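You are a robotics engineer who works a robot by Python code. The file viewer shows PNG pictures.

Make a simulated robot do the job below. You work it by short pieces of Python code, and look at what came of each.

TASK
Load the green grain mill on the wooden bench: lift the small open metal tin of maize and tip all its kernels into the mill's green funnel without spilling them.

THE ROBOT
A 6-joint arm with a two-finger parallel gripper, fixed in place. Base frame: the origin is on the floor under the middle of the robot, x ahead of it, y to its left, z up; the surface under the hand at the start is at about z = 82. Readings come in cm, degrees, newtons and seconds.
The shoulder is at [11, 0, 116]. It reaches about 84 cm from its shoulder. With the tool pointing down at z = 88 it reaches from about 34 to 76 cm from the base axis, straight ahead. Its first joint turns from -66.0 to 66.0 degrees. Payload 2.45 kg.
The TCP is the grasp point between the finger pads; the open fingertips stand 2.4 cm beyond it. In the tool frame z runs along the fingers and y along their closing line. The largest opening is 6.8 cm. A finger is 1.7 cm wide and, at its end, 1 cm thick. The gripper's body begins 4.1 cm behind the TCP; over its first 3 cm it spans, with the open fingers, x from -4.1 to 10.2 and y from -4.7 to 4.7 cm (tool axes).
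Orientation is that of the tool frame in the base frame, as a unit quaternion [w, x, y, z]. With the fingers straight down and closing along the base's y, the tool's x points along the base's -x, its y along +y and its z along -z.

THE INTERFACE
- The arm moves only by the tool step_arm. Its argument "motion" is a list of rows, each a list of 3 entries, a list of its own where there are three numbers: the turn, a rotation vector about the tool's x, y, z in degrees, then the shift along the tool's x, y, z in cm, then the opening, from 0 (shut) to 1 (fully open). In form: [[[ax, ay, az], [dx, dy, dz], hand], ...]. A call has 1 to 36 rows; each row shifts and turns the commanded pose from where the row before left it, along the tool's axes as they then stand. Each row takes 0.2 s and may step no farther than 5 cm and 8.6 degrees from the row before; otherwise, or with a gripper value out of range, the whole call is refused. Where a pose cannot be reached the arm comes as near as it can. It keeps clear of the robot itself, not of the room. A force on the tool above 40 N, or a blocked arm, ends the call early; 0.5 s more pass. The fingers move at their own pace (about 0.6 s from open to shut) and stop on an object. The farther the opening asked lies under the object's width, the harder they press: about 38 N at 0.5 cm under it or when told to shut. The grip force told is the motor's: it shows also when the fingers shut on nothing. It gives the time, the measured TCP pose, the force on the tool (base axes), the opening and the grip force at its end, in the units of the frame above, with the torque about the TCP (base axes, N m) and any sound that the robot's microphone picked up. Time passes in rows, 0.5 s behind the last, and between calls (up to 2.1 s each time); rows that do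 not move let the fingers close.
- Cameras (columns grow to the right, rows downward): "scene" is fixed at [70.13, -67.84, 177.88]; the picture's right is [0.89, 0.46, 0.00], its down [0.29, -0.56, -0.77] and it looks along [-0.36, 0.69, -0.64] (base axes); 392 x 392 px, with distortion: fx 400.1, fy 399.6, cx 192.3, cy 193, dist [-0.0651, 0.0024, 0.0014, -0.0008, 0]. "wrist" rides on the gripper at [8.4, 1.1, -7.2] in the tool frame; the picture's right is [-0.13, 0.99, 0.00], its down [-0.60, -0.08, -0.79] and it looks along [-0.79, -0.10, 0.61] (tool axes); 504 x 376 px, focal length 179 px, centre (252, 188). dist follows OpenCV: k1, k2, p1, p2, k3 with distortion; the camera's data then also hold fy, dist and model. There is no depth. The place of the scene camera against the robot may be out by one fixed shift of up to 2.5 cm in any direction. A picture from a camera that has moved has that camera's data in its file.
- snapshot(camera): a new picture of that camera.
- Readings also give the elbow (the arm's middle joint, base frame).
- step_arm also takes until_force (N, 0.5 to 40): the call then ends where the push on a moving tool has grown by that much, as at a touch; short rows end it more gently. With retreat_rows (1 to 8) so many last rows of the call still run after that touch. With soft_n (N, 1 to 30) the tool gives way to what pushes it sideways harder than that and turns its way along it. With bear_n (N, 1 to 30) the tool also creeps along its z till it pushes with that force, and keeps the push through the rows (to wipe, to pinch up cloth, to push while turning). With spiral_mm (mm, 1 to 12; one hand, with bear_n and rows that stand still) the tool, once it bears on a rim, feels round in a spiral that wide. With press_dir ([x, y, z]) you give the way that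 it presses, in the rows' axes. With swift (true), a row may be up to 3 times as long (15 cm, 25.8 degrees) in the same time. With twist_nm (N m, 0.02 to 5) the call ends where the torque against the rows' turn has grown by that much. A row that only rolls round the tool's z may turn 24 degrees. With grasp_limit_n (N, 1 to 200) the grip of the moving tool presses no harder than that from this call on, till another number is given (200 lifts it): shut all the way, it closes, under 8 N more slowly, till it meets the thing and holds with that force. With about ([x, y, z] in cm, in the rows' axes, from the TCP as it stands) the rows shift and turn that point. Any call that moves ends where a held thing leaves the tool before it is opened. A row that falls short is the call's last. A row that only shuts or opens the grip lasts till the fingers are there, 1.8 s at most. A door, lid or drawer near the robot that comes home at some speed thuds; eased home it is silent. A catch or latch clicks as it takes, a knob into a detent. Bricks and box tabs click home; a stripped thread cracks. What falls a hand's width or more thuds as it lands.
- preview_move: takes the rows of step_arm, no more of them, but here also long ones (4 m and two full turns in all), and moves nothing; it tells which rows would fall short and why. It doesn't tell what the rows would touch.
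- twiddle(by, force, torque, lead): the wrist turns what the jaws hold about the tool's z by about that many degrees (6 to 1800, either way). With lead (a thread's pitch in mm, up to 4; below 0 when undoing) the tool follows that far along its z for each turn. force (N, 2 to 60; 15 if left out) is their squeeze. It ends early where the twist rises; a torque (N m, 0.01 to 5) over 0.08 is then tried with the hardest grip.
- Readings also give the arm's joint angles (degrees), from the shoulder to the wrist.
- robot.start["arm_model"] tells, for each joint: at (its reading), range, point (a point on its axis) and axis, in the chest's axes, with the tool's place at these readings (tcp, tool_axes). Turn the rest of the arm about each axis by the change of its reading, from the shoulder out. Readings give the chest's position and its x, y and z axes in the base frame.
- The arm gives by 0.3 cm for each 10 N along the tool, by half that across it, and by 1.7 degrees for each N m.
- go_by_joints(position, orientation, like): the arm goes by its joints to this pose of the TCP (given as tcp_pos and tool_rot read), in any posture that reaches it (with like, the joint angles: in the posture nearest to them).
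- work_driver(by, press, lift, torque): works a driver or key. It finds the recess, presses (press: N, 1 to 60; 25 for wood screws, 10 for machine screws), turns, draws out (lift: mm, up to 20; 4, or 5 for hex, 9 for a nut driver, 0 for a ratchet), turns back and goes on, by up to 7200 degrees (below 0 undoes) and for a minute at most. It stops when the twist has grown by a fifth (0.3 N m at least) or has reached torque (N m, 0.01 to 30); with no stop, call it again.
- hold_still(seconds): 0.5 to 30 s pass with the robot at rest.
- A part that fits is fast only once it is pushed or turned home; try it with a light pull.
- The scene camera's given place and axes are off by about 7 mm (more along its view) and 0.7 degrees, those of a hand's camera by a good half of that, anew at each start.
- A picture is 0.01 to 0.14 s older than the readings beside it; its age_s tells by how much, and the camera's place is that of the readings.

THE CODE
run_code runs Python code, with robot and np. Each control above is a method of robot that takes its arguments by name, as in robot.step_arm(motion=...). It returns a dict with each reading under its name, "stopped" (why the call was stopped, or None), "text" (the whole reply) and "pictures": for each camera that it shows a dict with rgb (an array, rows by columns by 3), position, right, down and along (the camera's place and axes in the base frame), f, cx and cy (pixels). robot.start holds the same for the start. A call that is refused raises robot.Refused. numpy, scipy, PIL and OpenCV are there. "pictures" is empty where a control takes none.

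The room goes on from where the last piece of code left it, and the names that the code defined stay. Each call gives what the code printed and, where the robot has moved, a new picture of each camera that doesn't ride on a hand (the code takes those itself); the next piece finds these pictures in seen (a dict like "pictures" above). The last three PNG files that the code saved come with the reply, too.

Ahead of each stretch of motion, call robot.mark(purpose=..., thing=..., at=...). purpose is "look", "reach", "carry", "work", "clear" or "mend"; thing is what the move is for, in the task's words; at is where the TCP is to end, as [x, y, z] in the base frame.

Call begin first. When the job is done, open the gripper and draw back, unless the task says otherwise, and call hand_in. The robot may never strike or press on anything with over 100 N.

Request:
begin()

```text
The code runs in /workdir/runs/start0.
time_s: 0.0
tcp_pos: [32.86, -28.66, 140.07]
tool_rot: [0.001, 0.0, 1.0, -0.001]
force: [0.1, 0.0, 0.2]
wrist_torque: [0.0, -0.01, -0.01]
finger_gap: 6.81
finger_force: 0.1
joint angles: [52.6, 0.3, 0.0, 77.5, 0.0, 102.1, -52.6]
elbow: [12.86, -2.58, 147.61]
chest position: [11.03, 0.04, 116.03]
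chest axes: [[1.0, 0.0004, 0.0], [-0.0004, 1.0, 0.0], [0.0, 0.0, 1.0]]
at 0 s; pictures: scene
```

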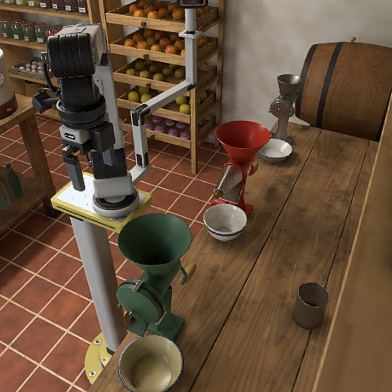

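```python
import numpy as np, cv2
from PIL import Image
print({k:(v if k!='pictures' else {c:{kk:(vv if kk!='rgb' else vv.shape) for kk,vv in d.items()} for c,d in v.items()}) for k,v in robot.start.items()})
s=robot.snapshot(camera='scene'); w=robot.snapshot(camera='wrist')
print(w['text'])
S=s['pictures']['scene']; W=w['pictures']['wrist']
print({k:v for k,v in W.items() if k!='rgb'})
Image.fromarray(S['rgb']).resize((1176,1176),Image.LANCZOS).save('s.png')
Image.fromarray(W['rgb']).resize((1260,940),Image.LANCZOS).save('w.png')
```

```text
{'stopped': None, 'text': 'time_s: 0.0\ntcp_pos: [32.86, -28.66, 140.07]\ntool_rot: [0.001, 0.0, 1.0, -0.001]\nforce: [0.1, 0.0, 0.2]\nwrist_torque: [0.0, -0.01, -0.01]\nfinger_gap: 6.81\nfinger_force: 0.1\njoint angles: [52.6, 0.3, 0.0, 77.5, 0.0, 102.1, -52.6]\nelbow: [12.86, -2.58, 147.61]\nchest position: [11.03, 0.04, 116.03]\nchest axes: [[1.0, 0.0004, 0.0], [-0.0004, 1.0, 0.0], [0.0, 0.0, 1.0]]', 'time_s': 0.0, 'tcp_pos': [32.86, -28.66, 140.07], 'tool_rot': [0.001, 0.0, 1.0, -0.001], 'force': [0.1, 0.0, 0.2], 'wrist_torque': [0.0, -0.01, -0.01], 'finger_gap': 6.81, 'finger_force': 0.1, 'joint angles': [52.6, 0.3, 0.0, 77.5, 0.0, 102.1, -52.6], 'elbow': [12.86, -2.58, 147.61], 'chest position': [11.03, 0.04, 116.03], 'chest axes': [[1.0, 0.0004, 0.0], [-0.0004, 1.0, 0.0], [0.0, 0.0, 1.0]], 'pictures': {'scene': {'position': array([ 70.13, -67.84, 177.88]), 'right': array([0.8878, 0.4602, 0.    ]), 'down': array([ 0.2924, -0.5641, -0.7722]), 'along': array([-0.3553,  0.6856, -0.6353]), 'f': 400.1, 'cx': 192.3, 'cy': 193.0, 'fy': 399.6, 'dist': array([-0.0651,  0.0024,  0.0014, -0.0008,  0.    ]), 'model': 'radial', 'age_s': 0.115, 'rgb': (392, 392, 3)}, 'wrist': {'position': array([ 24.41, -27.54, 147.25]), 'right': array([ 0.129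 ,  0.9916, -0.0011]), 'down': array([ 0.6041, -0.0777,  0.7932]), 'along': array([ 0.7864, -0.103 , -0.609 ]), 'f': 178.9, 'cx': 252.0, 'cy': 188.0, 'age_s': 0.021, 'rgb': (376, 504, 3)}}, 'arm_model': {'at': [52.64, 0.33, 0.0, 77.49, -0.05, 102.13, -52.6], 'range': [[-64.0, 64.0], [-18.0, 155.0], [0.0, 0.0], [2.0, 147.0], [-164.0, 164.0], [-115.0, 115.0], [-172.0, 172.0]], 'point': [[0.0, 0.0, -11.8], [0.0, 0.0, 0.0], [0.03, -0.04, 9.5], [1.85, -2.42, 31.66], [8.0, -10.48, 36.78], [21.84, -28.61, 41.7], [21.84, -28.62, 35.1]], 'axis': [[0.0, 0.0, -1.0], [0.7948, 0.6068, 0.0], [0.0, 0.0, 0.0], [0.7948, 0.6068, 0.0], [0.5932, -0.777, 0.211], [0.795, 0.6067, -0.0008], [-0.0002, -0.0012, -1.0]], 'slides': [False, False, False, False, False, False, False], 'tcp': [21.84, -28.63, 24.0], 'tool_axes': [[-1.0, 0.0009, 0.0002], [0.0009, 1.0, -0.0012], [-0.0002, -0.0012, -1.0]]}}
taken
{'position': array([ 24.41, -27.54, 147.25]), 'right': array([ 0.129 ,  0.9916, -0.0011]), 'down': array([ 0.6041, -0.0777,  0.7932]), 'along': array([ 0.7864, -0.103 , -0.609 ]), 'f': 178.9, 'cx': 252.0, 'cy': 188.0, 'age_s': 0.021}
at 0 s; pictures: s.png, w.png
```

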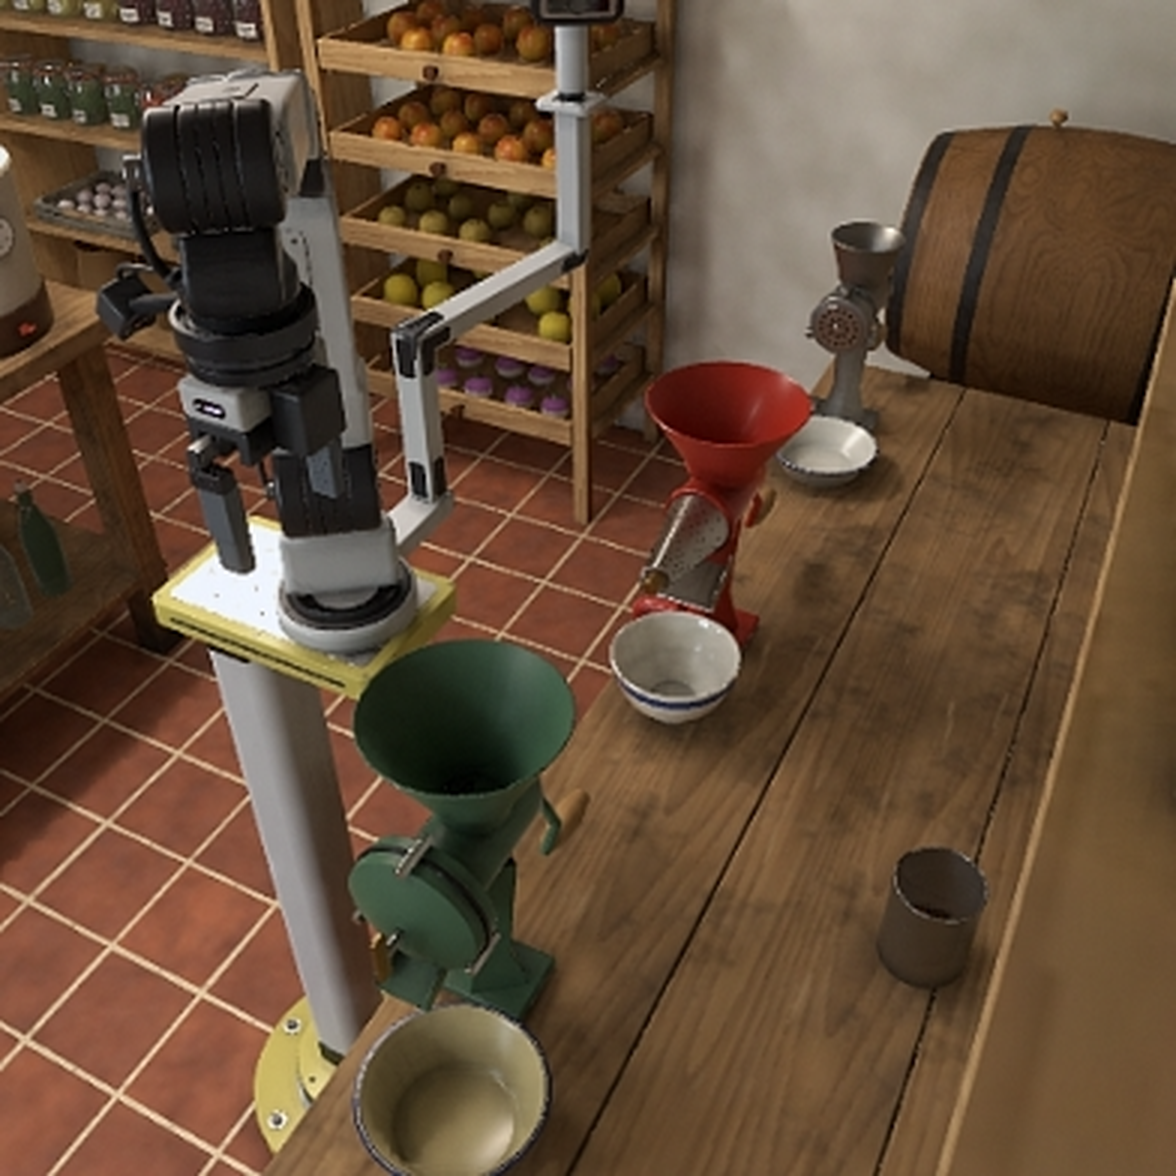

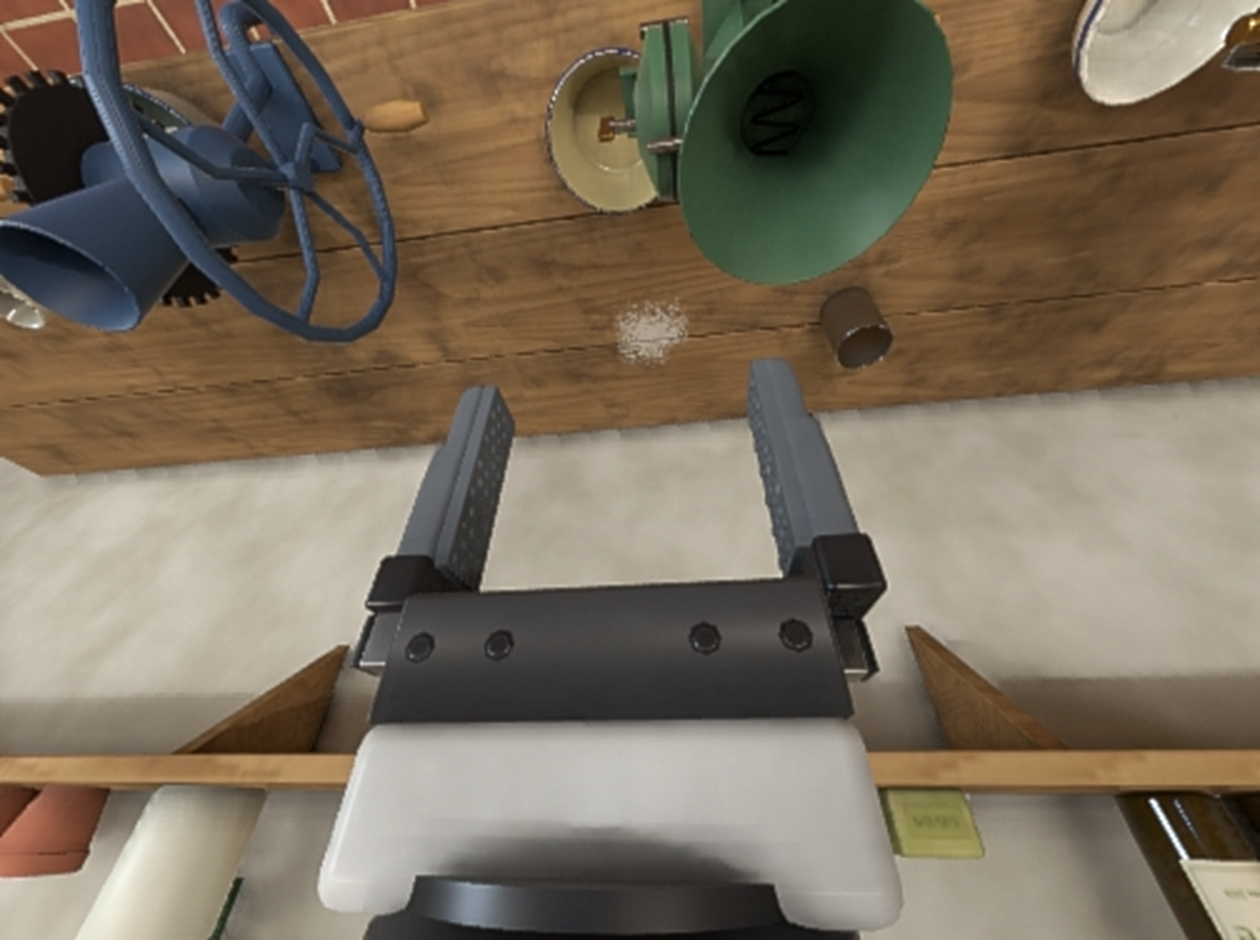

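```python
def crop(P,box,k,name,gain=1.0,grid=10):
    x0,y0,x1,y1=box
    im=np.clip(P['rgb'][y0:y1,x0:x1].astype(float)*gain,0,255).astype(np.uint8)
    im=cv2.resize(im,None,fx=k,fy=k,interpolation=cv2.INTER_CUBIC)
    if grid:
        for x in range((x0//grid+1)*grid,x1,grid):
            X=int((x-x0+0.5)*k); cv2.line(im,(X,0),(X,8),(255,255,0),1); cv2.putText(im,str(x),(X-12,20),0,0.4,(255,255,0),1)
        for y in range((y0//grid+1)*grid,y1,grid):
            Y=int((y-y0+0.5)*k); cv2.line(im,(0,Y),(8,Y),(255,255,0),1); cv2.putText(im,str(y),(10,Y+4),0,0.4,(255,255,0),1)
    if name: Image.fromarray(im).save(name)
    return im
S0,W0=S,W
crop(S,(280,270,345,340),14,'a.png',1.6)
crop(W,(315,105,370,160),16,'b.png',1.6)
crop(S,(105,200,210,345),8,'c.png',1.5)
```

```text
at 0 s; pictures: a.png, b.png, c.png
```

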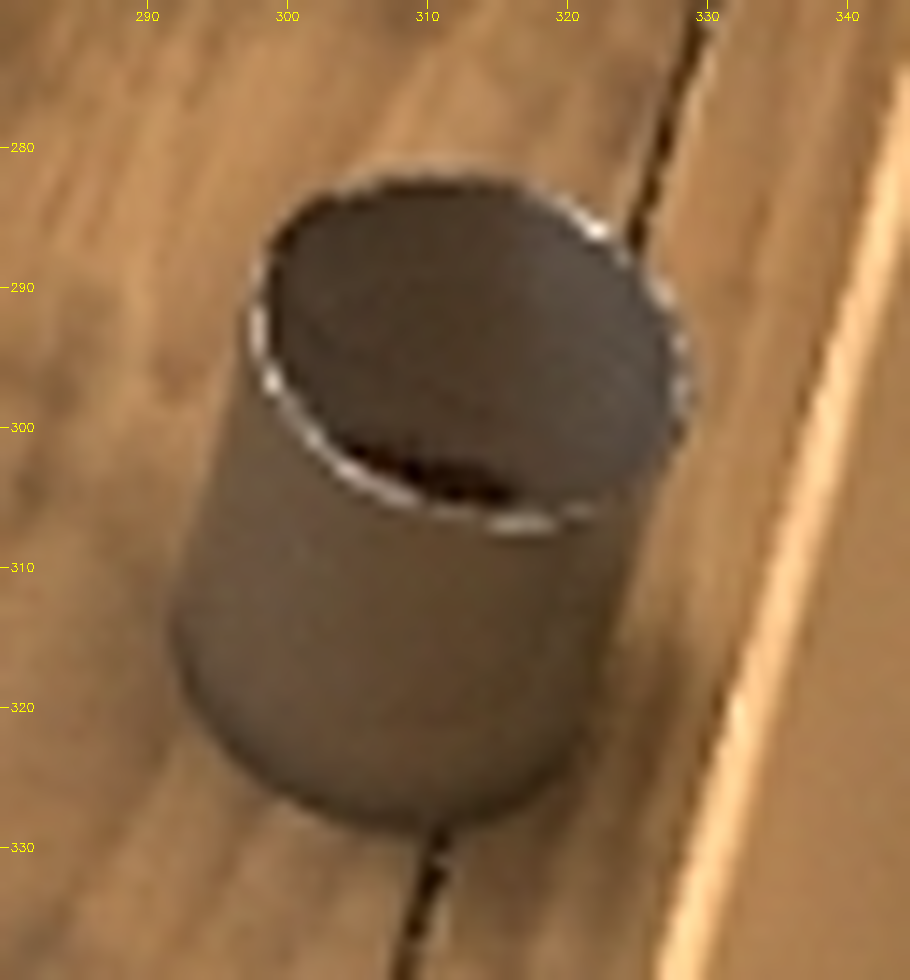

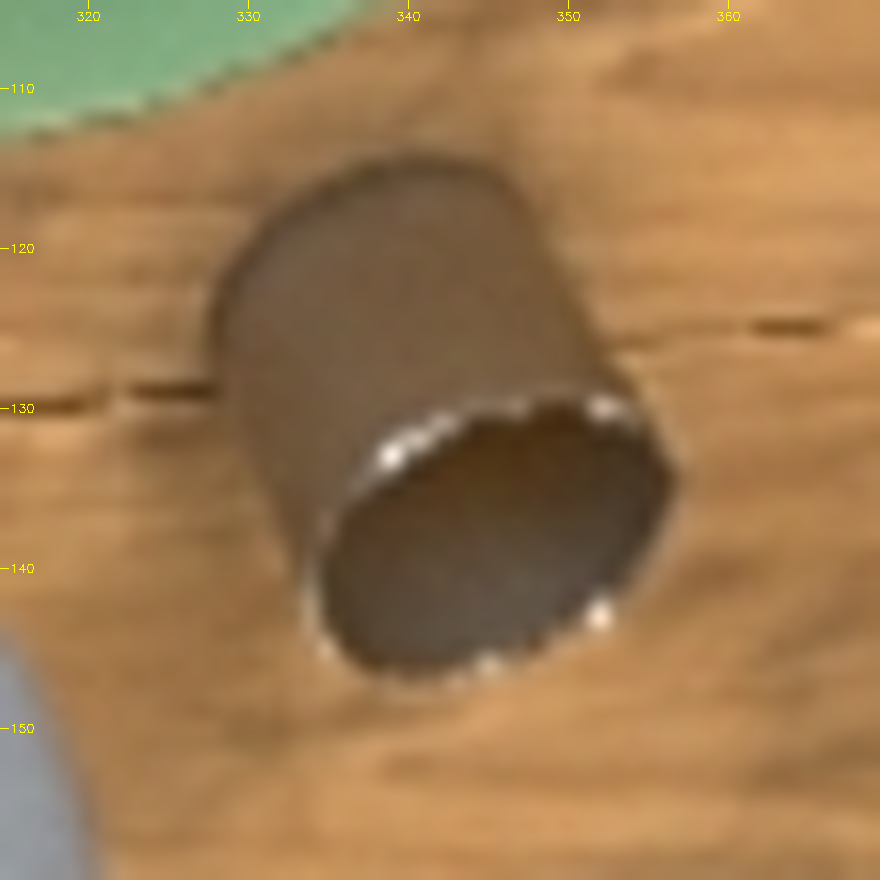

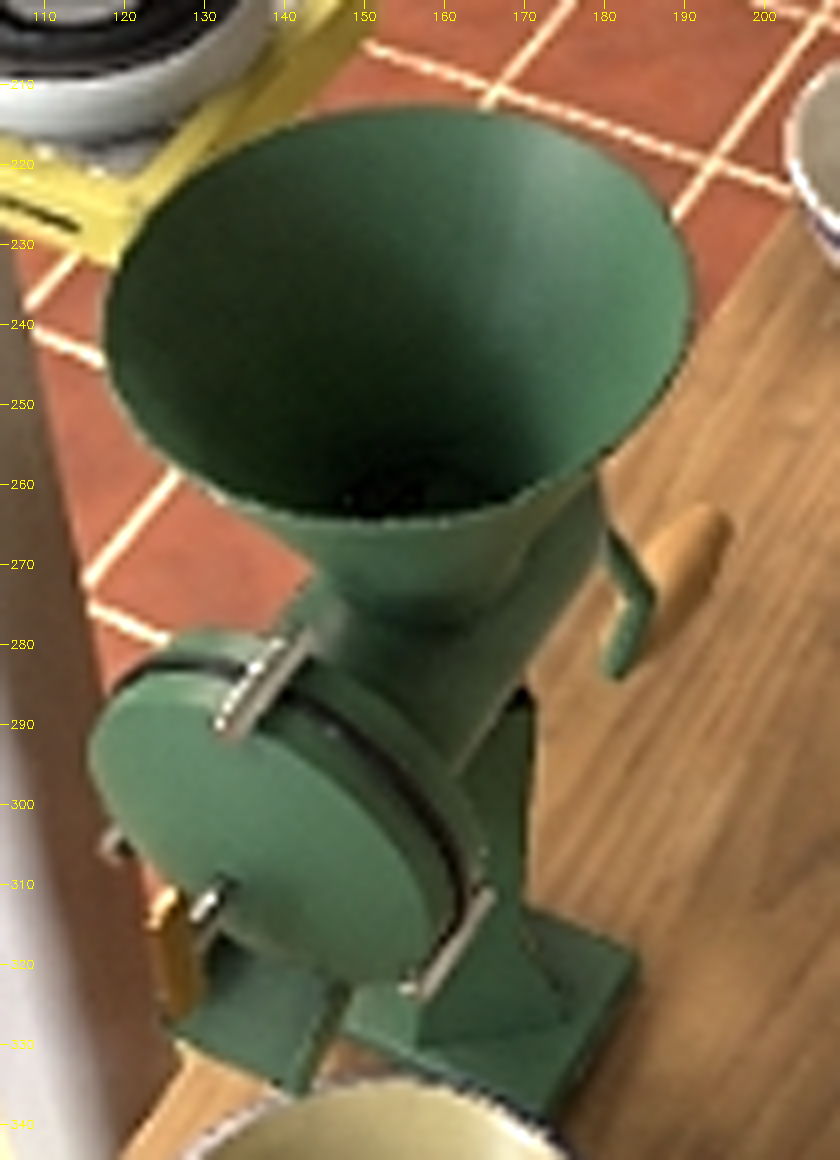

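```python
from scipy.optimize import least_squares
from scipy.spatial.transform import Rotation as Rot
def Kmat(P): return np.array([[P['f'],0,P['cx']],[0,P.get('fy',P['f']),P['cy']],[0,0,1.]])
def ray(P,uv):
    uv=np.atleast_2d(np.array(uv,float))
    n=cv2.undistortPoints(uv.reshape(-1,1,2),Kmat(P),np.array(P.get('dist',np.zeros(5)),float)).reshape(-1,2)
    d=n[:,:1]*P['right']+n[:,1:]*P['down']+P['along']
    return d/np.linalg.norm(d,axis=1,keepdims=True)
def proj(P,X):
    X=np.atleast_2d(np.array(X,float))-P['position']
    c=np.stack([X@P['right'],X@P['down'],X@P['along']],1)
    uv,_=cv2.projectPoints(c,np.zeros(3),np.zeros(3),Kmat(P),np.array(P.get('dist',np.zeros(5)),float))
    return uv.reshape(-1,2)
def onz(P,uv,z):
    d=ray(P,uv); t=(z-P['position'][2])/d[:,2]; return P['position']+d*t[:,None]
def tri(obs):
    A=np.zeros((3,3));b=np.zeros(3)
    for P,uv in obs:
        d=ray(P,uv)[0];M=np.eye(3)-np.outer(d,d);A+=M;b+=M@P['position']
    X=np.linalg.solve(A,b)
    return X,[np.round(proj(P,X)[0]-uv,1) for P,uv in obs]
def un(pts,x0,y0,k): return np.array(pts,float)/k+[x0-0.5,y0-0.5]
def fitc(p):
    A=np.c_[2*p[:,0],2*p[:,1],np.ones(len(p))];s=np.linalg.lstsq(A,(p[:,:2]**2).sum(1),rcond=None)[0]
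    r=np.sqrt(s[2]+s[0]**2+s[1]**2); return s[:2].round(2),round(r,2),np.std(np.hypot(p[:,0]-s[0],p[:,1]-s[1])).round(2)
tinS=un([(258,320),(272,382),(315,438),(350,470),(400,497),(520,525),(580,513),(680,420),(682,350),(660,290),(597,230),(540,192),(430,172),(330,195),(270,250)],280,270,14)
tinW=un([(390,457),(440,425),(515,408),(603,407),(680,490),(600,615),(490,665),(400,684),(328,648),(310,600),(325,525)],315,105,16)
tinSb=un([(170,630),(200,720),(270,792),(350,825),(430,835),(520,810),(580,760)],280,270,14)
tinWb=un([(207,330),(230,260),(290,195),(350,163),(420,152),(490,168),(525,205)],315,105,16)
for z in (86,88,89,90,91,92,94):
    print(z,fitc(onz(S,tinS,z)),fitc(onz(W,tinW,z)))
for z in (80,81,82,83,84):
    print('b',z,fitc(onz(S,tinSb,z)),fitc(onz(W,tinWb,z)))
funS=un([(104,330),(125,250),(200,170),(300,120),(420,103),(530,118),(620,165),(680,230),(693,300),(670,390),(600,465),(500,508),(380,522),(260,510),(170,465),(120,400)],105,200,8)
funW=un([(679,160),(690,230),(730,274),(780,285),(850,262),(910,205),(948,130),(950,70),(920,5),(770,5),(720,60),(692,110)],0,0,2.5)
for z in (110,112,114,116,118,120,122):
    print('f',z,fitc(onz(S,funS,z)),fitc(onz(W,funW,z)))
crop(W,(210,0,400,125),6,'a.png',1.3)
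```

```text
86 (array([69.05,  7.49]), np.float64(4.25), np.float64(0.04)) (array([75.18,  4.52]), np.float64(4.4), np.float64(0.11))
88 (array([69.07,  5.85]), np.float64(4.16), np.float64(0.04)) (array([73.53,  3.47]), np.float64(4.26), np.float64(0.11))
89 (array([69.08,  5.03]), np.float64(4.11), np.float64(0.04)) (array([72.7 ,  2.95]), np.float64(4.19), np.float64(0.11))
90 (array([69.09,  4.21]), np.float64(4.07), np.float64(0.04)) (array([71.87,  2.43]), np.float64(4.11), np.float64(0.1))
91 (array([69.11,  3.39]), np.float64(4.02), np.float64(0.04)) (array([71.04,  1.9 ]), np.float64(4.04), np.float64(0.1))
92 (array([69.12,  2.57]), np.float64(3.97), np.float64(0.04)) (array([70.21,  1.38]), np.float64(3.97), np.float64(0.1))
94 (array([69.14,  0.93]), np.float64(3.88), np.float64(0.04)) (array([68.55,  0.33]), np.float64(3.83), np.float64(0.1))
b 80 (array([69.28,  4.12]), np.float64(4.27), np.float64(0.05)) (array([71.33,  2.24]), np.float64(3.93), np.float64(0.04))
b 81 (array([69.29,  3.38]), np.float64(4.23), np.float64(0.05)) (array([70.63,  1.8 ]), np.float64(3.88), np.float64(0.04))
b 82 (array([69.3 ,  2.65]), np.float64(4.18), np.float64(0.05)) (array([69.93,  1.36]), np.float64(3.82), np.float64(0.04))
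b 83 (array([69.3 ,  1.91]), np.float64(4.14), np.float64(0.05)) (array([69.23,  0.92]), np.float64(3.76), np.float64(0.04))
b 84 (array([69.31,  1.18]), np.float64(4.09), np.float64(0.05)) (array([68.53,  0.47]), np.float64(3.7), np.float64(0.04))
f 110 (array([ 31.8, -13.2]), np.float64(8.67), np.float64(0.07)) (array([ 38.14, -16.6 ]), np.float64(9.19), np.float64(0.08))
f 112 (array([ 32.93, -14.81]), np.float64(8.42), np.float64(0.07)) (array([ 37.4 , -17.19]), np.float64(8.69), np.float64(0.07))
f 114 (array([ 34.06, -16.42]), np.float64(8.16), np.float64(0.07)) (array([ 36.66, -17.78]), np.float64(8.2), np.float64(0.07))
f 116 (array([ 35.18, -18.03]), np.float64(7.91), np.float64(0.07)) (array([ 35.93, -18.36]), np.float64(7.71), np.float64(0.06))
f 118 (array([ 36.31, -19.64]), np.float64(7.65), np.float64(0.07)) (array([ 35.19, -18.95]), np.float64(7.21), np.float64(0.06))
f 120 (array([ 37.44, -21.25]), np.float64(7.4), np.float64(0.06)) (array([ 34.45, -19.54]), np.float64(6.72), np.float64(0.06))
f 122 (array([ 38.57, -22.86]), np.float64(7.14), np.float64(0.06)) (array([ 33.72, -20.13]), np.float64(6.23), np.float64(0.05))
at 0 s; pictures: a.png
```

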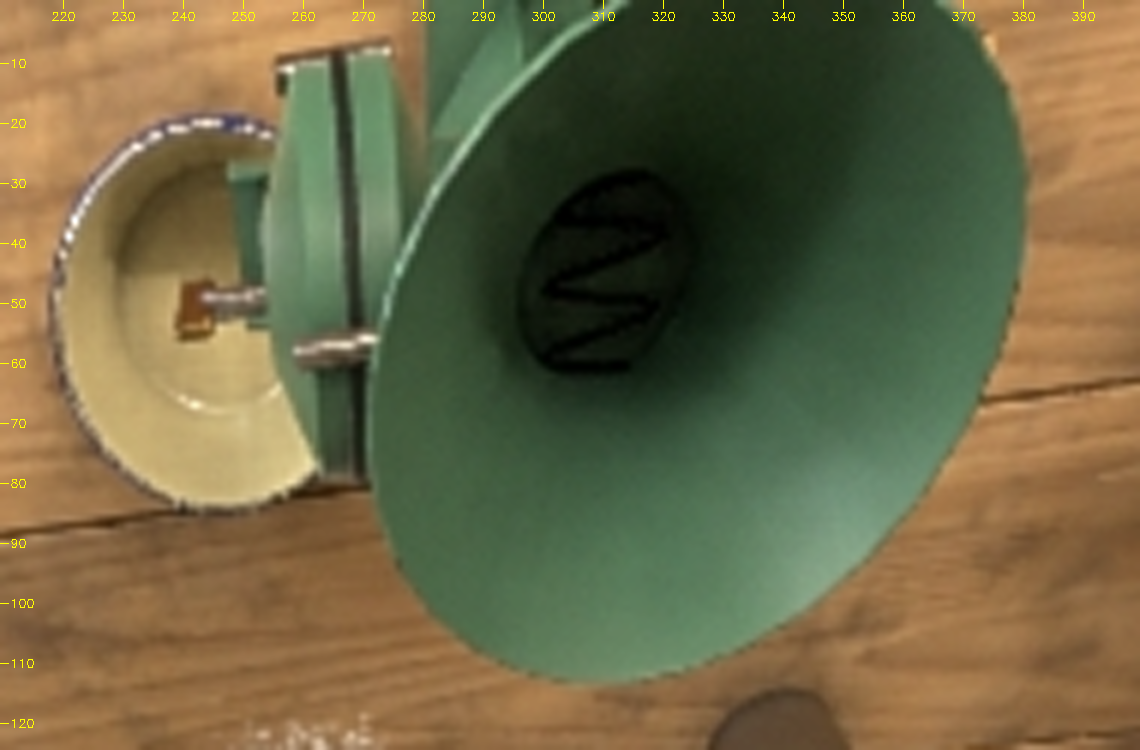

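```python
def Rq(q): return Rot.from_quat([q[1],q[2],q[3],q[0]]).as_matrix()
p0=np.array(robot.start['tcp_pos']);R0=Rq(robot.start['tool_rot'])
def draw(im,P,X,box,k,col=(0,255,255),closed=False,dots=False):
    uv=(proj(P,X)-[box[0]-0.5,box[1]-0.5])*k
    if dots:
        for q in uv: cv2.circle(im,tuple(int(round(a)) for a in q),3,col,-1)
    else: cv2.polylines(im,[np.round(uv).astype(np.int32)],closed,col,1,cv2.LINE_AA)
box=(20,10,150,210);k=6
im=crop(S,box,k,None,1.8)
T=lambda X:p0+np.array(X,float)@R0.T
for sy in(-1,1):
    draw(im,S,T([(-.85,sy*3.4,2.4),(.85,sy*3.4,2.4),(.85,sy*4.4,2.4),(-.85,sy*4.4,2.4)]),box,k,(255,0,0),True)
draw(im,S,T([(-4.1,-4.7,-4.1),(4.1,-4.7,-4.1),(4.1,4.7,-4.1),(-4.1,4.7,-4.1)]),box,k,(0,255,0),True)
a=np.linspace(0,2*np.pi,40)
for z in(-11,-17.7): draw(im,S,T(np.c_[4.5*np.cos(a),4.5*np.sin(a),z+0*a]),box,k)
draw(im,S,T([(8.4,1.1,-7.2),(0,0,0),(0,0,-17.7)]),box,k,(255,0,255),dots=True)
Image.fromarray(im).save('a.png')
box=(100,130,400,376);k=4
im=crop(W,box,k,None,1.3,grid=20)
for sy in(-1,1):
    draw(im,W,T([(-.85,sy*3.4,2.4),(.85,sy*3.4,2.4),(.85,sy*4.4,2.4),(-.85,sy*4.4,2.4)]),box,k,(255,0,0),True)
    draw(im,W,T([(-.85,sy*3.4,2.4),(.85,sy*3.4,2.4),(.85,sy*3.4,-4.1),(-.85,sy*3.4,-4.1)]),box,k,(255,255,0),True)
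    draw(im,W,T([(-.85,sy*3.4,0),(.85,sy*3.4,0)]),box,k,(255,255,0),True)
for x in (1.5,2.5): draw(im,W,T([(x,-4.7,-4.1),(x,4.7,-4.1),(x,4.7,-7.1),(x,-4.7,-7.1)]),box,k,(0,255,0),True)
Image.fromarray(im).save('b.png')
# neighbours
redS=un([(645,400),(680,368),(730,361),(790,378),(811,408),(790,436),(730,446),(670,432)],0,0,3)
for z in (108,112,116): print('red',z,fitc(onz(S,redS,z)))
print('bench back edge',onz(W,[(30,189),(252,172),(490,153)],82))
print('bench front edge',onz(W,[(120,12),(170,3)],82),onz(S,[(95,385),(180,250),(272,130)],82))
print('white bowl',fitc(onz(S,un([(610,655),(640,620),(690,612),(735,640),(738,675),(700,703),(640,698)],0,0,3),89)))
for z in (105,110,115,120,125): print('wheel',z,onz(W,[(140,135),(158,105),(100,125),(40,40)],z).round(0).tolist())
```

```text
red 108 (array([31.42, 43.46]), np.float64(9.29), np.float64(0.12))
red 112 (array([33.64, 37.09]), np.float64(8.76), np.float64(0.11))
red 116 (array([35.85, 30.72]), np.float64(8.22), np.float64(0.11))
bench back edge [[  92.52628441 -171.83472991   82.        ]
 [  94.69158808  -36.75745637   82.        ]
 [  95.98214816   77.40084932   82.        ]]
bench front edge [[ 28.96404932 -63.16961987  82.        ]
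 [ 29.09450162 -49.33155104  82.        ]] [[ 29.22940711 -39.79815038  82.        ]
 [ 26.29257084   8.15670738  82.        ]
 [ 28.27786253  94.2782009   82.        ]]
white bowl (array([35.77, 21.39]), np.float64(7.28), np.float64(0.23))
wheel 105 [[51.0, -63.0, 105.0], [43.0, -53.0, 105.0], [47.0, -71.0, 105.0], [29.0, -68.0, 105.0]]
wheel 110 [[48.0, -58.0, 110.0], [41.0, -50.0, 110.0], [44.0, -66.0, 110.0], [28.0, -63.0, 110.0]]
wheel 115 [[45.0, -54.0, 115.0], [39.0, -47.0, 115.0], [41.0, -61.0, 115.0], [28.0, -59.0, 115.0]]
wheel 120 [[41.0, -50.0, 120.0], [37.0, -44.0, 120.0], [39.0, -56.0, 120.0], [27.0, -54.0, 120.0]]
wheel 125 [[38.0, -46.0, 125.0], [34.0, -41.0, 125.0], [36.0, -51.0, 125.0], [27.0, -49.0, 125.0]]
at 0 s; pictures: a.png, b.png
```

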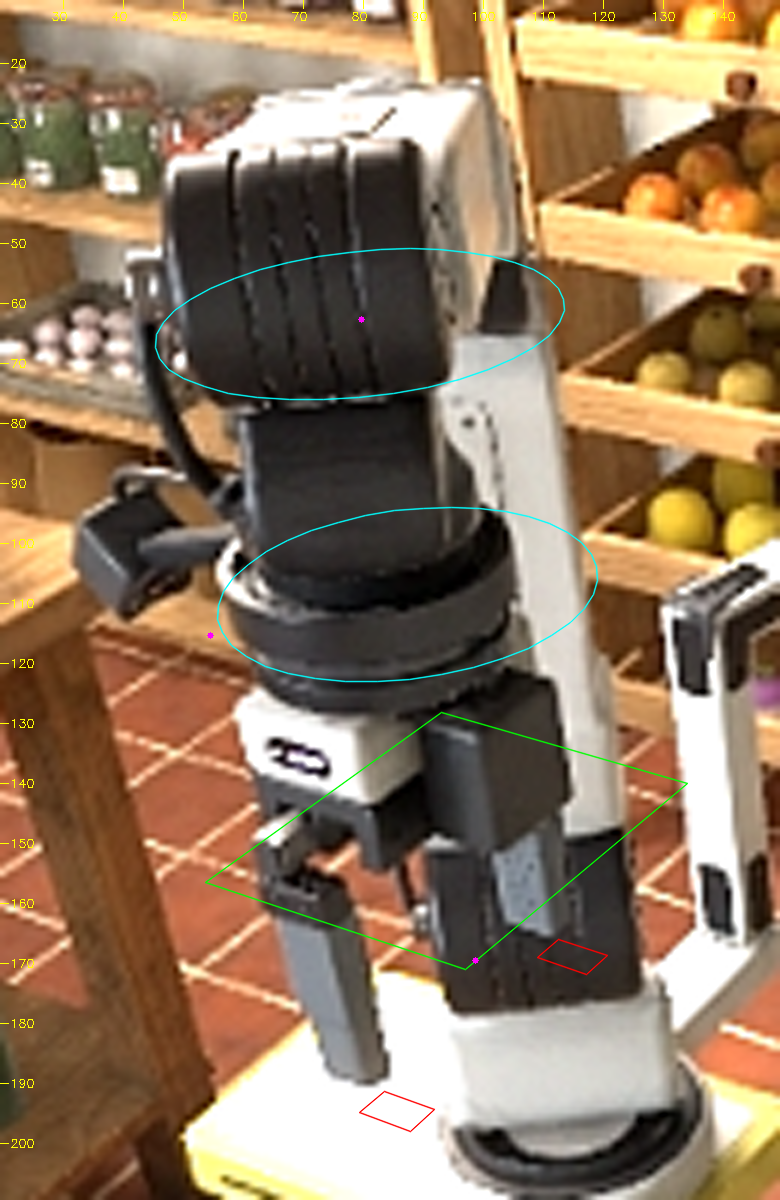

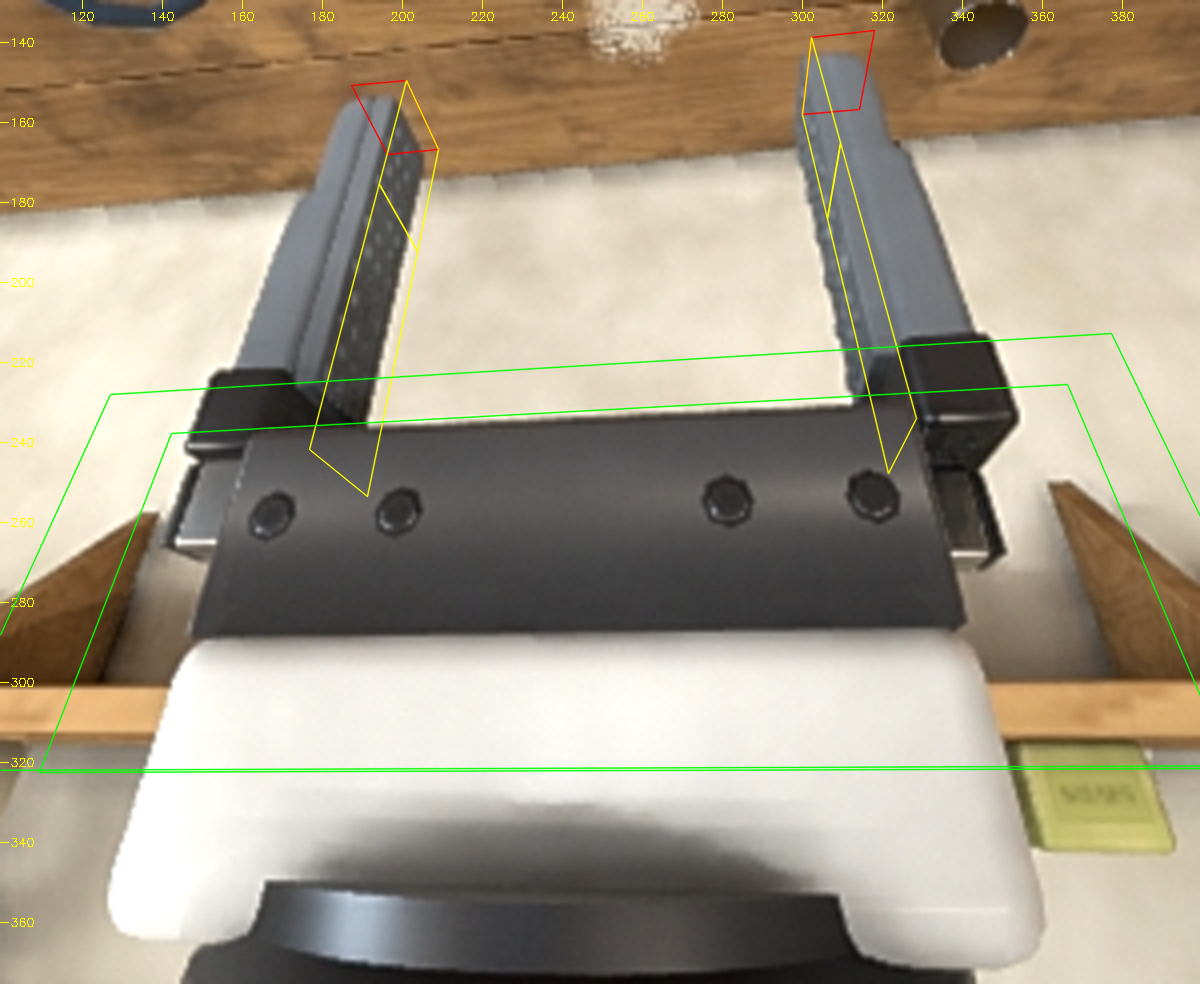

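```python
AM=robot.start['arm_model'];CH=np.array([11.03,0.04,116.03])
act=[0,1,3,4,5,6];q0=np.array(AM['at']);RNG=np.array(AM['range'])
def fk(q,pts=False):
    R=np.eye(3);t=np.zeros(3);out=[]
    for i in act:
        a=np.array(AM['axis'][i]);a=a/np.linalg.norm(a);c=np.array(AM['point'][i])
        out.append(R@c+t+CH)
        Ri=Rot.from_rotvec(a*np.radians(q[i]-q0[i])).as_matrix()
        t=t+R@(c-Ri@c);R=R@Ri
    p=R@np.array(AM['tcp'])+t+CH;Rt=R@np.array(AM['tool_axes']).T
    return (p,Rt,out) if pts else (p,Rt)
def ik(p,R,qi):
    def f(x):
        q=np.zeros(7);q[act]=x;pp,RR=fk(q)
        return np.r_[pp-p,20*Rot.from_matrix(RR.T@R).as_rotvec(),1e-3*(x-qi[act])]
    s=least_squares(f,qi[act]);q=np.zeros(7);q[act]=s.x;return q,np.linalg.norm(s.fun[:6])
Rz=lambda d:Rot.from_euler('z',d,degrees=True).as_matrix()
Ry=lambda d:Rot.from_euler('y',d,degrees=True).as_matrix()
Rdown=np.diag([-1.,1,-1])
RT=3.9
# tin frame: origin rim centre, x = pour direction, z = axis
def grasp_in_tin(al,side=-1,depth=0.6,t=0.0): return np.array([t,side*(RT-0.05),-depth]),Ry(-al)@Rdown
def pour_pose(lip,yaw,th,G):
    Rt=Rz(yaw)@Ry(th);o=lip-Rt@np.array([RT,0,0]);return o+Rt@G[0],Rt@G[1]
FC=np.array([35.9,-18.4,116.])
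for al in (30,40,45):
  G=grasp_in_tin(al)
  qg,e=ik(np.array([69.8,1.3,92])+G[0],G[1],q0);print('alpha',al,'grasp',qg.round(0),round(e,2))
  for yaw in (60,75,90,105):
    u=Rz(yaw)[:,0];q=q0.copy();q[0]=40;q[6]=-130;s=''
    for th,h in((45,7),(90,2),(115,1.5),(135,2.5)):
        p,R=pour_pose(FC-2.5*u+[0,0,h],yaw,th,G);q,e=ik(p,R,q);s+=f' {th}:{q[act].round(0).astype(int).tolist()}'+('!' if e>.1 else '')
    print('  yaw',yaw,s)
```

```text
alpha 30 grasp [  3.  54.   0.  90.  13.   7. -15.] 0.0
  yaw 60  45:[38, -4, 107, -15, 75, -94] 90:[16, 5, 119, -58, 84, -54] 115:[10, 15, 121, -72, 100, -41] 135:[9, 24, 122, -81, 114, -35]
  yaw 75  45:[36, -3, 107, -15, 71, -107] 90:[13, 0, 125, -64, 75, -59] 115:[7, 10, 129, -80, 92, -41] 135:[5, 19, 130, -90, 108, -32]
  yaw 90  45:[34, -4, 108, -13, 68, -120] 90:[12, -6, 131, -70, 64, -63] 115:[4, 3, 137, -90, 83, -40] 135:[3, 14, 139, -100, 102, -28]
  yaw 105  45:[33, -5, 108, -11, 65, -134] 90:[12, -12, 136, -76, 52, -68] 115:[4, -4, 145, -102, 74, -38] 135:[3, 8, 147, -112, 96, -24]
alpha 40 grasp [  3.  53.   0.  95. -13.  -9.  11.] 0.0
  yaw 60  45:[43, -3, 106, -5, 76, -101] 90:[19, 2, 117, -50, 79, -60] 115:[11, 11, 120, -66, 94, -45] 135:[8, 20, 121, -76, 108, -38]
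  yaw 75  45:[40, -1, 104, -5, 75, -114] 90:[17, -3, 122, -54, 70, -67] 115:[7, 6, 128, -74, 85, -47] 135:[4, 14, 129, -84, 100, -36]
  yaw 90  45:[38, -1, 104, -4, 74, -127] 90:[16, -8, 127, -58, 60, -75] 115:[5, -1, 135, -83, 76, -47] 135:[2, 8, 138, -94, 93, -34]
  yaw 105  45:[36, -1, 103, -3, 73, -140] 90:[16, -13, 132, -61, 49, -83] 115:[5, -9, 143, -93, 65, -48] 135:[1, 1, 147, -107, 86, -31]
alpha 45 grasp [  3.  54.   0.  97.  -8. -16.   6.] 0.0
  yaw 60  45:[45, -2, 105, 0, 77, -105] 90:[20, 1, 117, -46, 77, -64] 115:[11, 10, 120, -63, 91, -47] 135:[8, 18, 121, -73, 104, -40]
  yaw 75  45:[43, 0, 103, 0, 77, -118] 90:[18, -3, 121, -49, 69, -72] 115:[8, 4, 127, -70, 82, -50] 135:[4, 12, 129, -82, 97, -39]
  yaw 90  45:[40, 1, 102, 0, 78, -130] 90:[17, -8, 126, -52, 59, -81] 115:[6, -3, 134, -79, 72, -52] 135:[2, 5, 138, -91, 89, -37]
  yaw 105  45:[37, 1, 101, 0, 78, -142] 90:[18, -13, 130, -53, 49, -91] 115:[6, -11, 142, -88, 61, -53] 135:[1, -2, 146, -103, 81, -35]
at 0 s; pictures: none, as the robot has not moved
```

```python
from scipy.spatial.transform import Slerp
def rows_from(p,R,poses,hands):
    rows=[]
    for (p1,R1),h in zip(poses,hands):
        rows.append([np.degrees(Rot.from_matrix(R.T@R1).as_rotvec()).round(4).tolist(),(R.T@(p1-p)).round(4).tolist(),float(h)]);p,R=p1,R1
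    return rows
def ease(n,a=0.3,b=0.3):
    t=(np.arange(n*20)+.5)/(n*20);v=np.ones_like(t)
    if a:v=np.minimum(v,np.sin(np.minimum(t/a,1)*np.pi/2))
    if b:v=np.minimum(v,np.sin(np.minimum((1-t)/b,1)*np.pi/2))
    c=np.cumsum(v);return (c/c[-1])[19::20]
def bez(P,s):
    P=[np.array(x,float) for x in P]
    while len(P)>1:P=[a*(1-s)+b*s for a,b in zip(P,P[1:])]
    return P[0]
def slerp(Ra,Rb,s): return Ra@Rot.from_rotvec(s*Rot.from_matrix(Ra.T@Rb).as_rotvec()).as_matrix()
def boxpts(x,y,z): return np.array([(a,b,c) for a in np.linspace(*x,4) for b in np.linspace(*y,5) for c in np.linspace(*z,4)])
aa=np.linspace(0,2*np.pi,24,endpoint=False)
HAND=np.vstack([boxpts((-.85,.85),(-3.2,3.2),(-4,2.4)),boxpts((-1.8,1.8),(-4,4),(-9,-4.1)),boxpts((-4.1,0),(-1.6,1.6),(-9,-4.1)),boxpts((6.5,10.8),(-2,4),(-10.5,-5.5))]+[np.c_[4*np.cos(aa),4*np.sin(aa),z+0*aa] for z in(-9,-11,-13,-16,-19,-21)])
def funnel_clear(X,FC=FC,r=7.9):
    rho=np.hypot(X[:,0]-FC[0],X[:,1]-FC[1]);P=np.c_[rho,X[:,2]-FC[2]]
    a=np.array([r,0]);b=np.array([2.5,-9]);t=np.clip((P-a)@(b-a)/((b-a)@(b-a)),0,1)
    return np.linalg.norm(P-(a+t[:,None]*(b-a)),axis=1).min()
def check(poses,q,extra=None,every=1):
    for i,(p,R) in enumerate(poses):
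        q,e=ik(p,R,q)
        if i%every==0 or i==len(poses)-1:
            print(i,p.round(1),q[act].round(0).astype(int).tolist(),'!' if e>.1 else '','hand',round(funnel_clear(p+HAND@R.T,FC),1),'' if extra is None else ('tin',round(funnel_clear(p+extra@R.T,FC),1)))
    return q
YG=-2.3
pA=np.array([59.3,-2.4,108.5]);RA=Rz(YG)@Ry(-20)@Rdown
ss=ease(16)
poses=[(bez([p0,(42,-19,139),(53,-3.5,122),pA],s),slerp(R0,RA,s)) for s in ss]
check(poses,q0)
rowsA=rows_from(p0,R0,poses,1-0.5*ss)
print(max(np.linalg.norm(r[1]) for r in rowsA))
print(robot.preview_move(motion=rowsA))
```

```text
0 [ 33.2 -28.3 140. ] [52, 0, 78, 0, 102, -52]  hand 21.6 
1 [ 34.3 -27.2 139.8] [50, -1, 79, 1, 101, -50]  hand 21.4 
2 [ 35.9 -25.3 139.2] [46, -2, 81, 2, 99, -46]  hand 20.8 
3 [ 38. -23. 138.] [42, -3, 85, 2, 96, -41]  hand 19.6 
4 [ 40.3 -20.3 136.3] [36, -5, 89, 3, 91, -36]  hand 18.0 
5 [ 42.6 -17.6 134.2] [31, -5, 93, 3, 86, -30]  hand 15.7 
6 [ 44.9 -14.9 131.7] [25, -5, 97, 3, 80, -25]  hand 13.2 
7 [ 47.1 -12.3 128.9] [20, -4, 101, 3, 73, -20]  hand 10.9 
8 [ 49.4  -9.9 125.9] [16, -2, 104, 3, 66, -15]  hand 9.6 
9 [ 51.5  -7.7 122.7] [12, 1, 106, 3, 59, -11]  hand 9.8 
10 [ 53.5  -5.8 119.4] [9, 5, 108, 2, 52, -8]  hand 7.4 
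11 [ 55.5  -4.3 116.1] [6, 10, 109, 2, 45, -5]  hand 7.1 
12 [ 57.1  -3.2 113. ] [4, 14, 109, 1, 39, -3]  hand 8.2 
13 [ 58.3  -2.7 110.6] [3, 18, 109, 1, 35, -2]  hand 8.9 
14 [ 59.1  -2.4 109. ] [3, 20, 109, 1, 32, -1]  hand 9.4 
15 [ 59.3  -2.4 108.5] [3, 21, 109, 0, 31, -1]  hand 9.6 
4.453975908107272
{'stopped': None, 'text': 'every row is in reach', 'every row is in reach': '', 'pictures': {}}
at 0 s; pictures: scene
```

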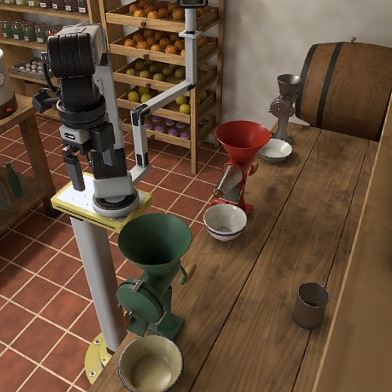

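```python
def avg(cam,n=4):
    Ps=[robot.snapshot(camera=cam)['pictures'][cam] for _ in range(n)]
    P=dict(Ps[-1]);P['rgb']=np.mean([p['rgb'] for p in Ps],0).round().astype(np.uint8);return P
S0=avg('scene');W0=avg('wrist')
print('crank',tri([(S0,(194,264)),(W0,(375,7))]))
robot.mark(purpose='reach',thing='metal tin of maize',at=[69.6,-2.4,90.8])
r=robot.step_arm(motion=rowsA);print(r['text'])
cmd=(pA,RA);rA=r
SA=avg('scene');WA=avg('wrist')
print(Rot.from_matrix(Rq(r['tool_rot']).T@RA).as_rotvec(degrees=True))
crop(WA,(0,0,504,376),2.5,'w.png',1.2,grid=50)
Image.fromarray(SA['rgb']).resize((1176,1176),Image.LANCZOS).save('s.png')
```

```text
crank (array([ 3.54541998e+01, -5.80825971e-02,  8.84924357e+01]), [array([-0.3,  0.3]), array([0.5, 0.2])])
time_s: 3.9
tcp_pos: [59.47, -2.33, 108.34]
tool_rot: [0.17, 0.018, 0.985, -0.002]
force: [0.9, -0.5, 0.7]
wrist_torque: [-0.02, -0.03, 0.01]
finger_gap: 3.4
finger_force: 0.1
joint angles: [2.8, 21.2, 0.0, 108.0, 0.5, 31.3, -1.1]
elbow: [25.04, -0.73, 144.36]
joints allow a turn about the tool's z of: [170.0, -170.0]
chest position: [11.03, 0.04, 116.03]
chest axes: [[1.0, 0.0, 0.0], [0.0, 1.0, 0.0], [0.0, 0.0, 1.0]]
[ 0.19470258 -0.41821542  0.17197442]
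at 4 s; pictures: scene, w.png, s.png
```

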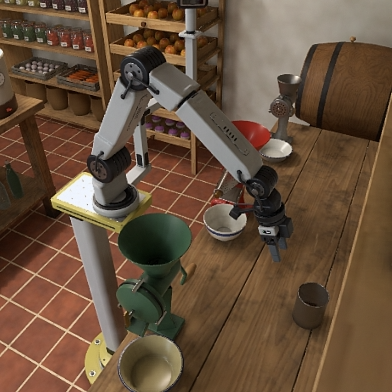

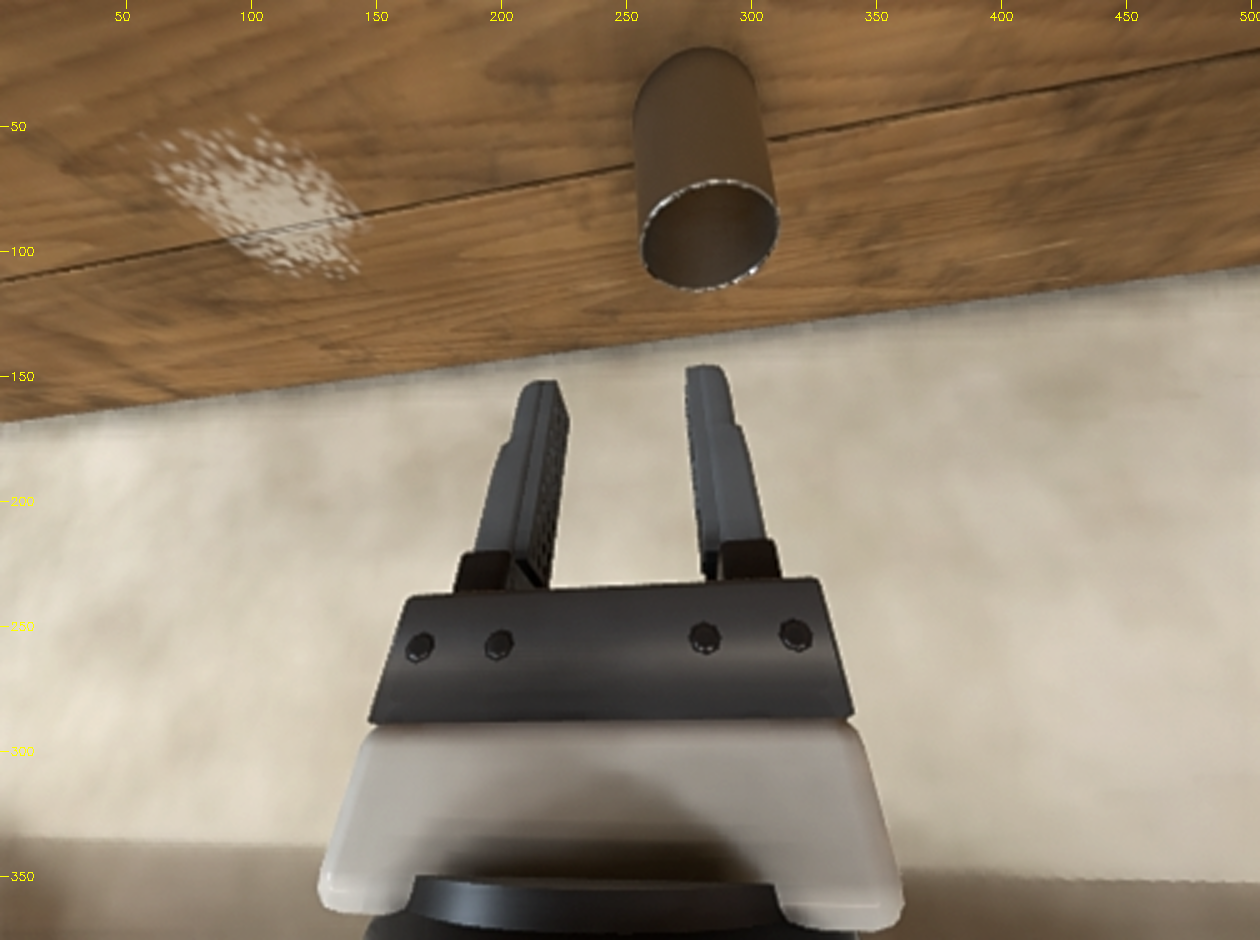

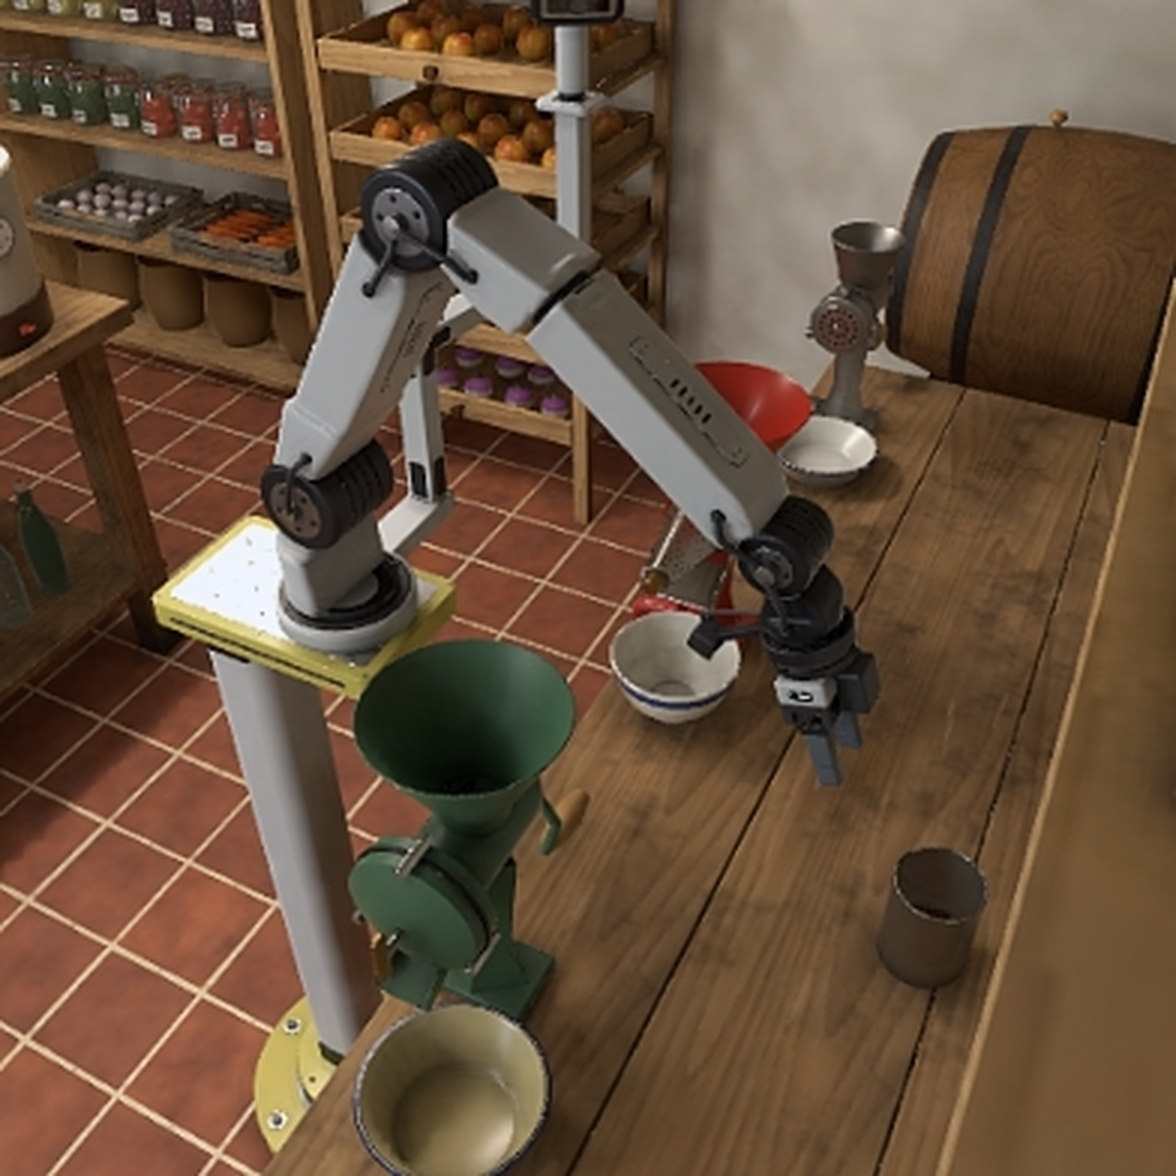

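```python
crop(WA,(235,10,335,125),9,'a.png',1.6)
crop(WA,(185,135,315,245),8,'b.png',1.3)
crop(SA,(225,160,305,270),10,'c.png',1.9)
print({k:v for k,v in WA.items() if k!='rgb'})
print(robot.snapshot(camera='wrist')['text'])
```

```text
{'position': array([ 49.09,  -0.7 , 112.45]), 'right': array([0.1575, 0.9865, 0.0453]), 'down': array([ 0.3005, -0.0916,  0.9494]), 'along': array([ 0.9407, -0.1359, -0.3108]), 'f': 178.9, 'cx': 252.0, 'cy': 188.0, 'age_s': 0.037}
taken
at 4 s; pictures: a.png, b.png, c.png
```

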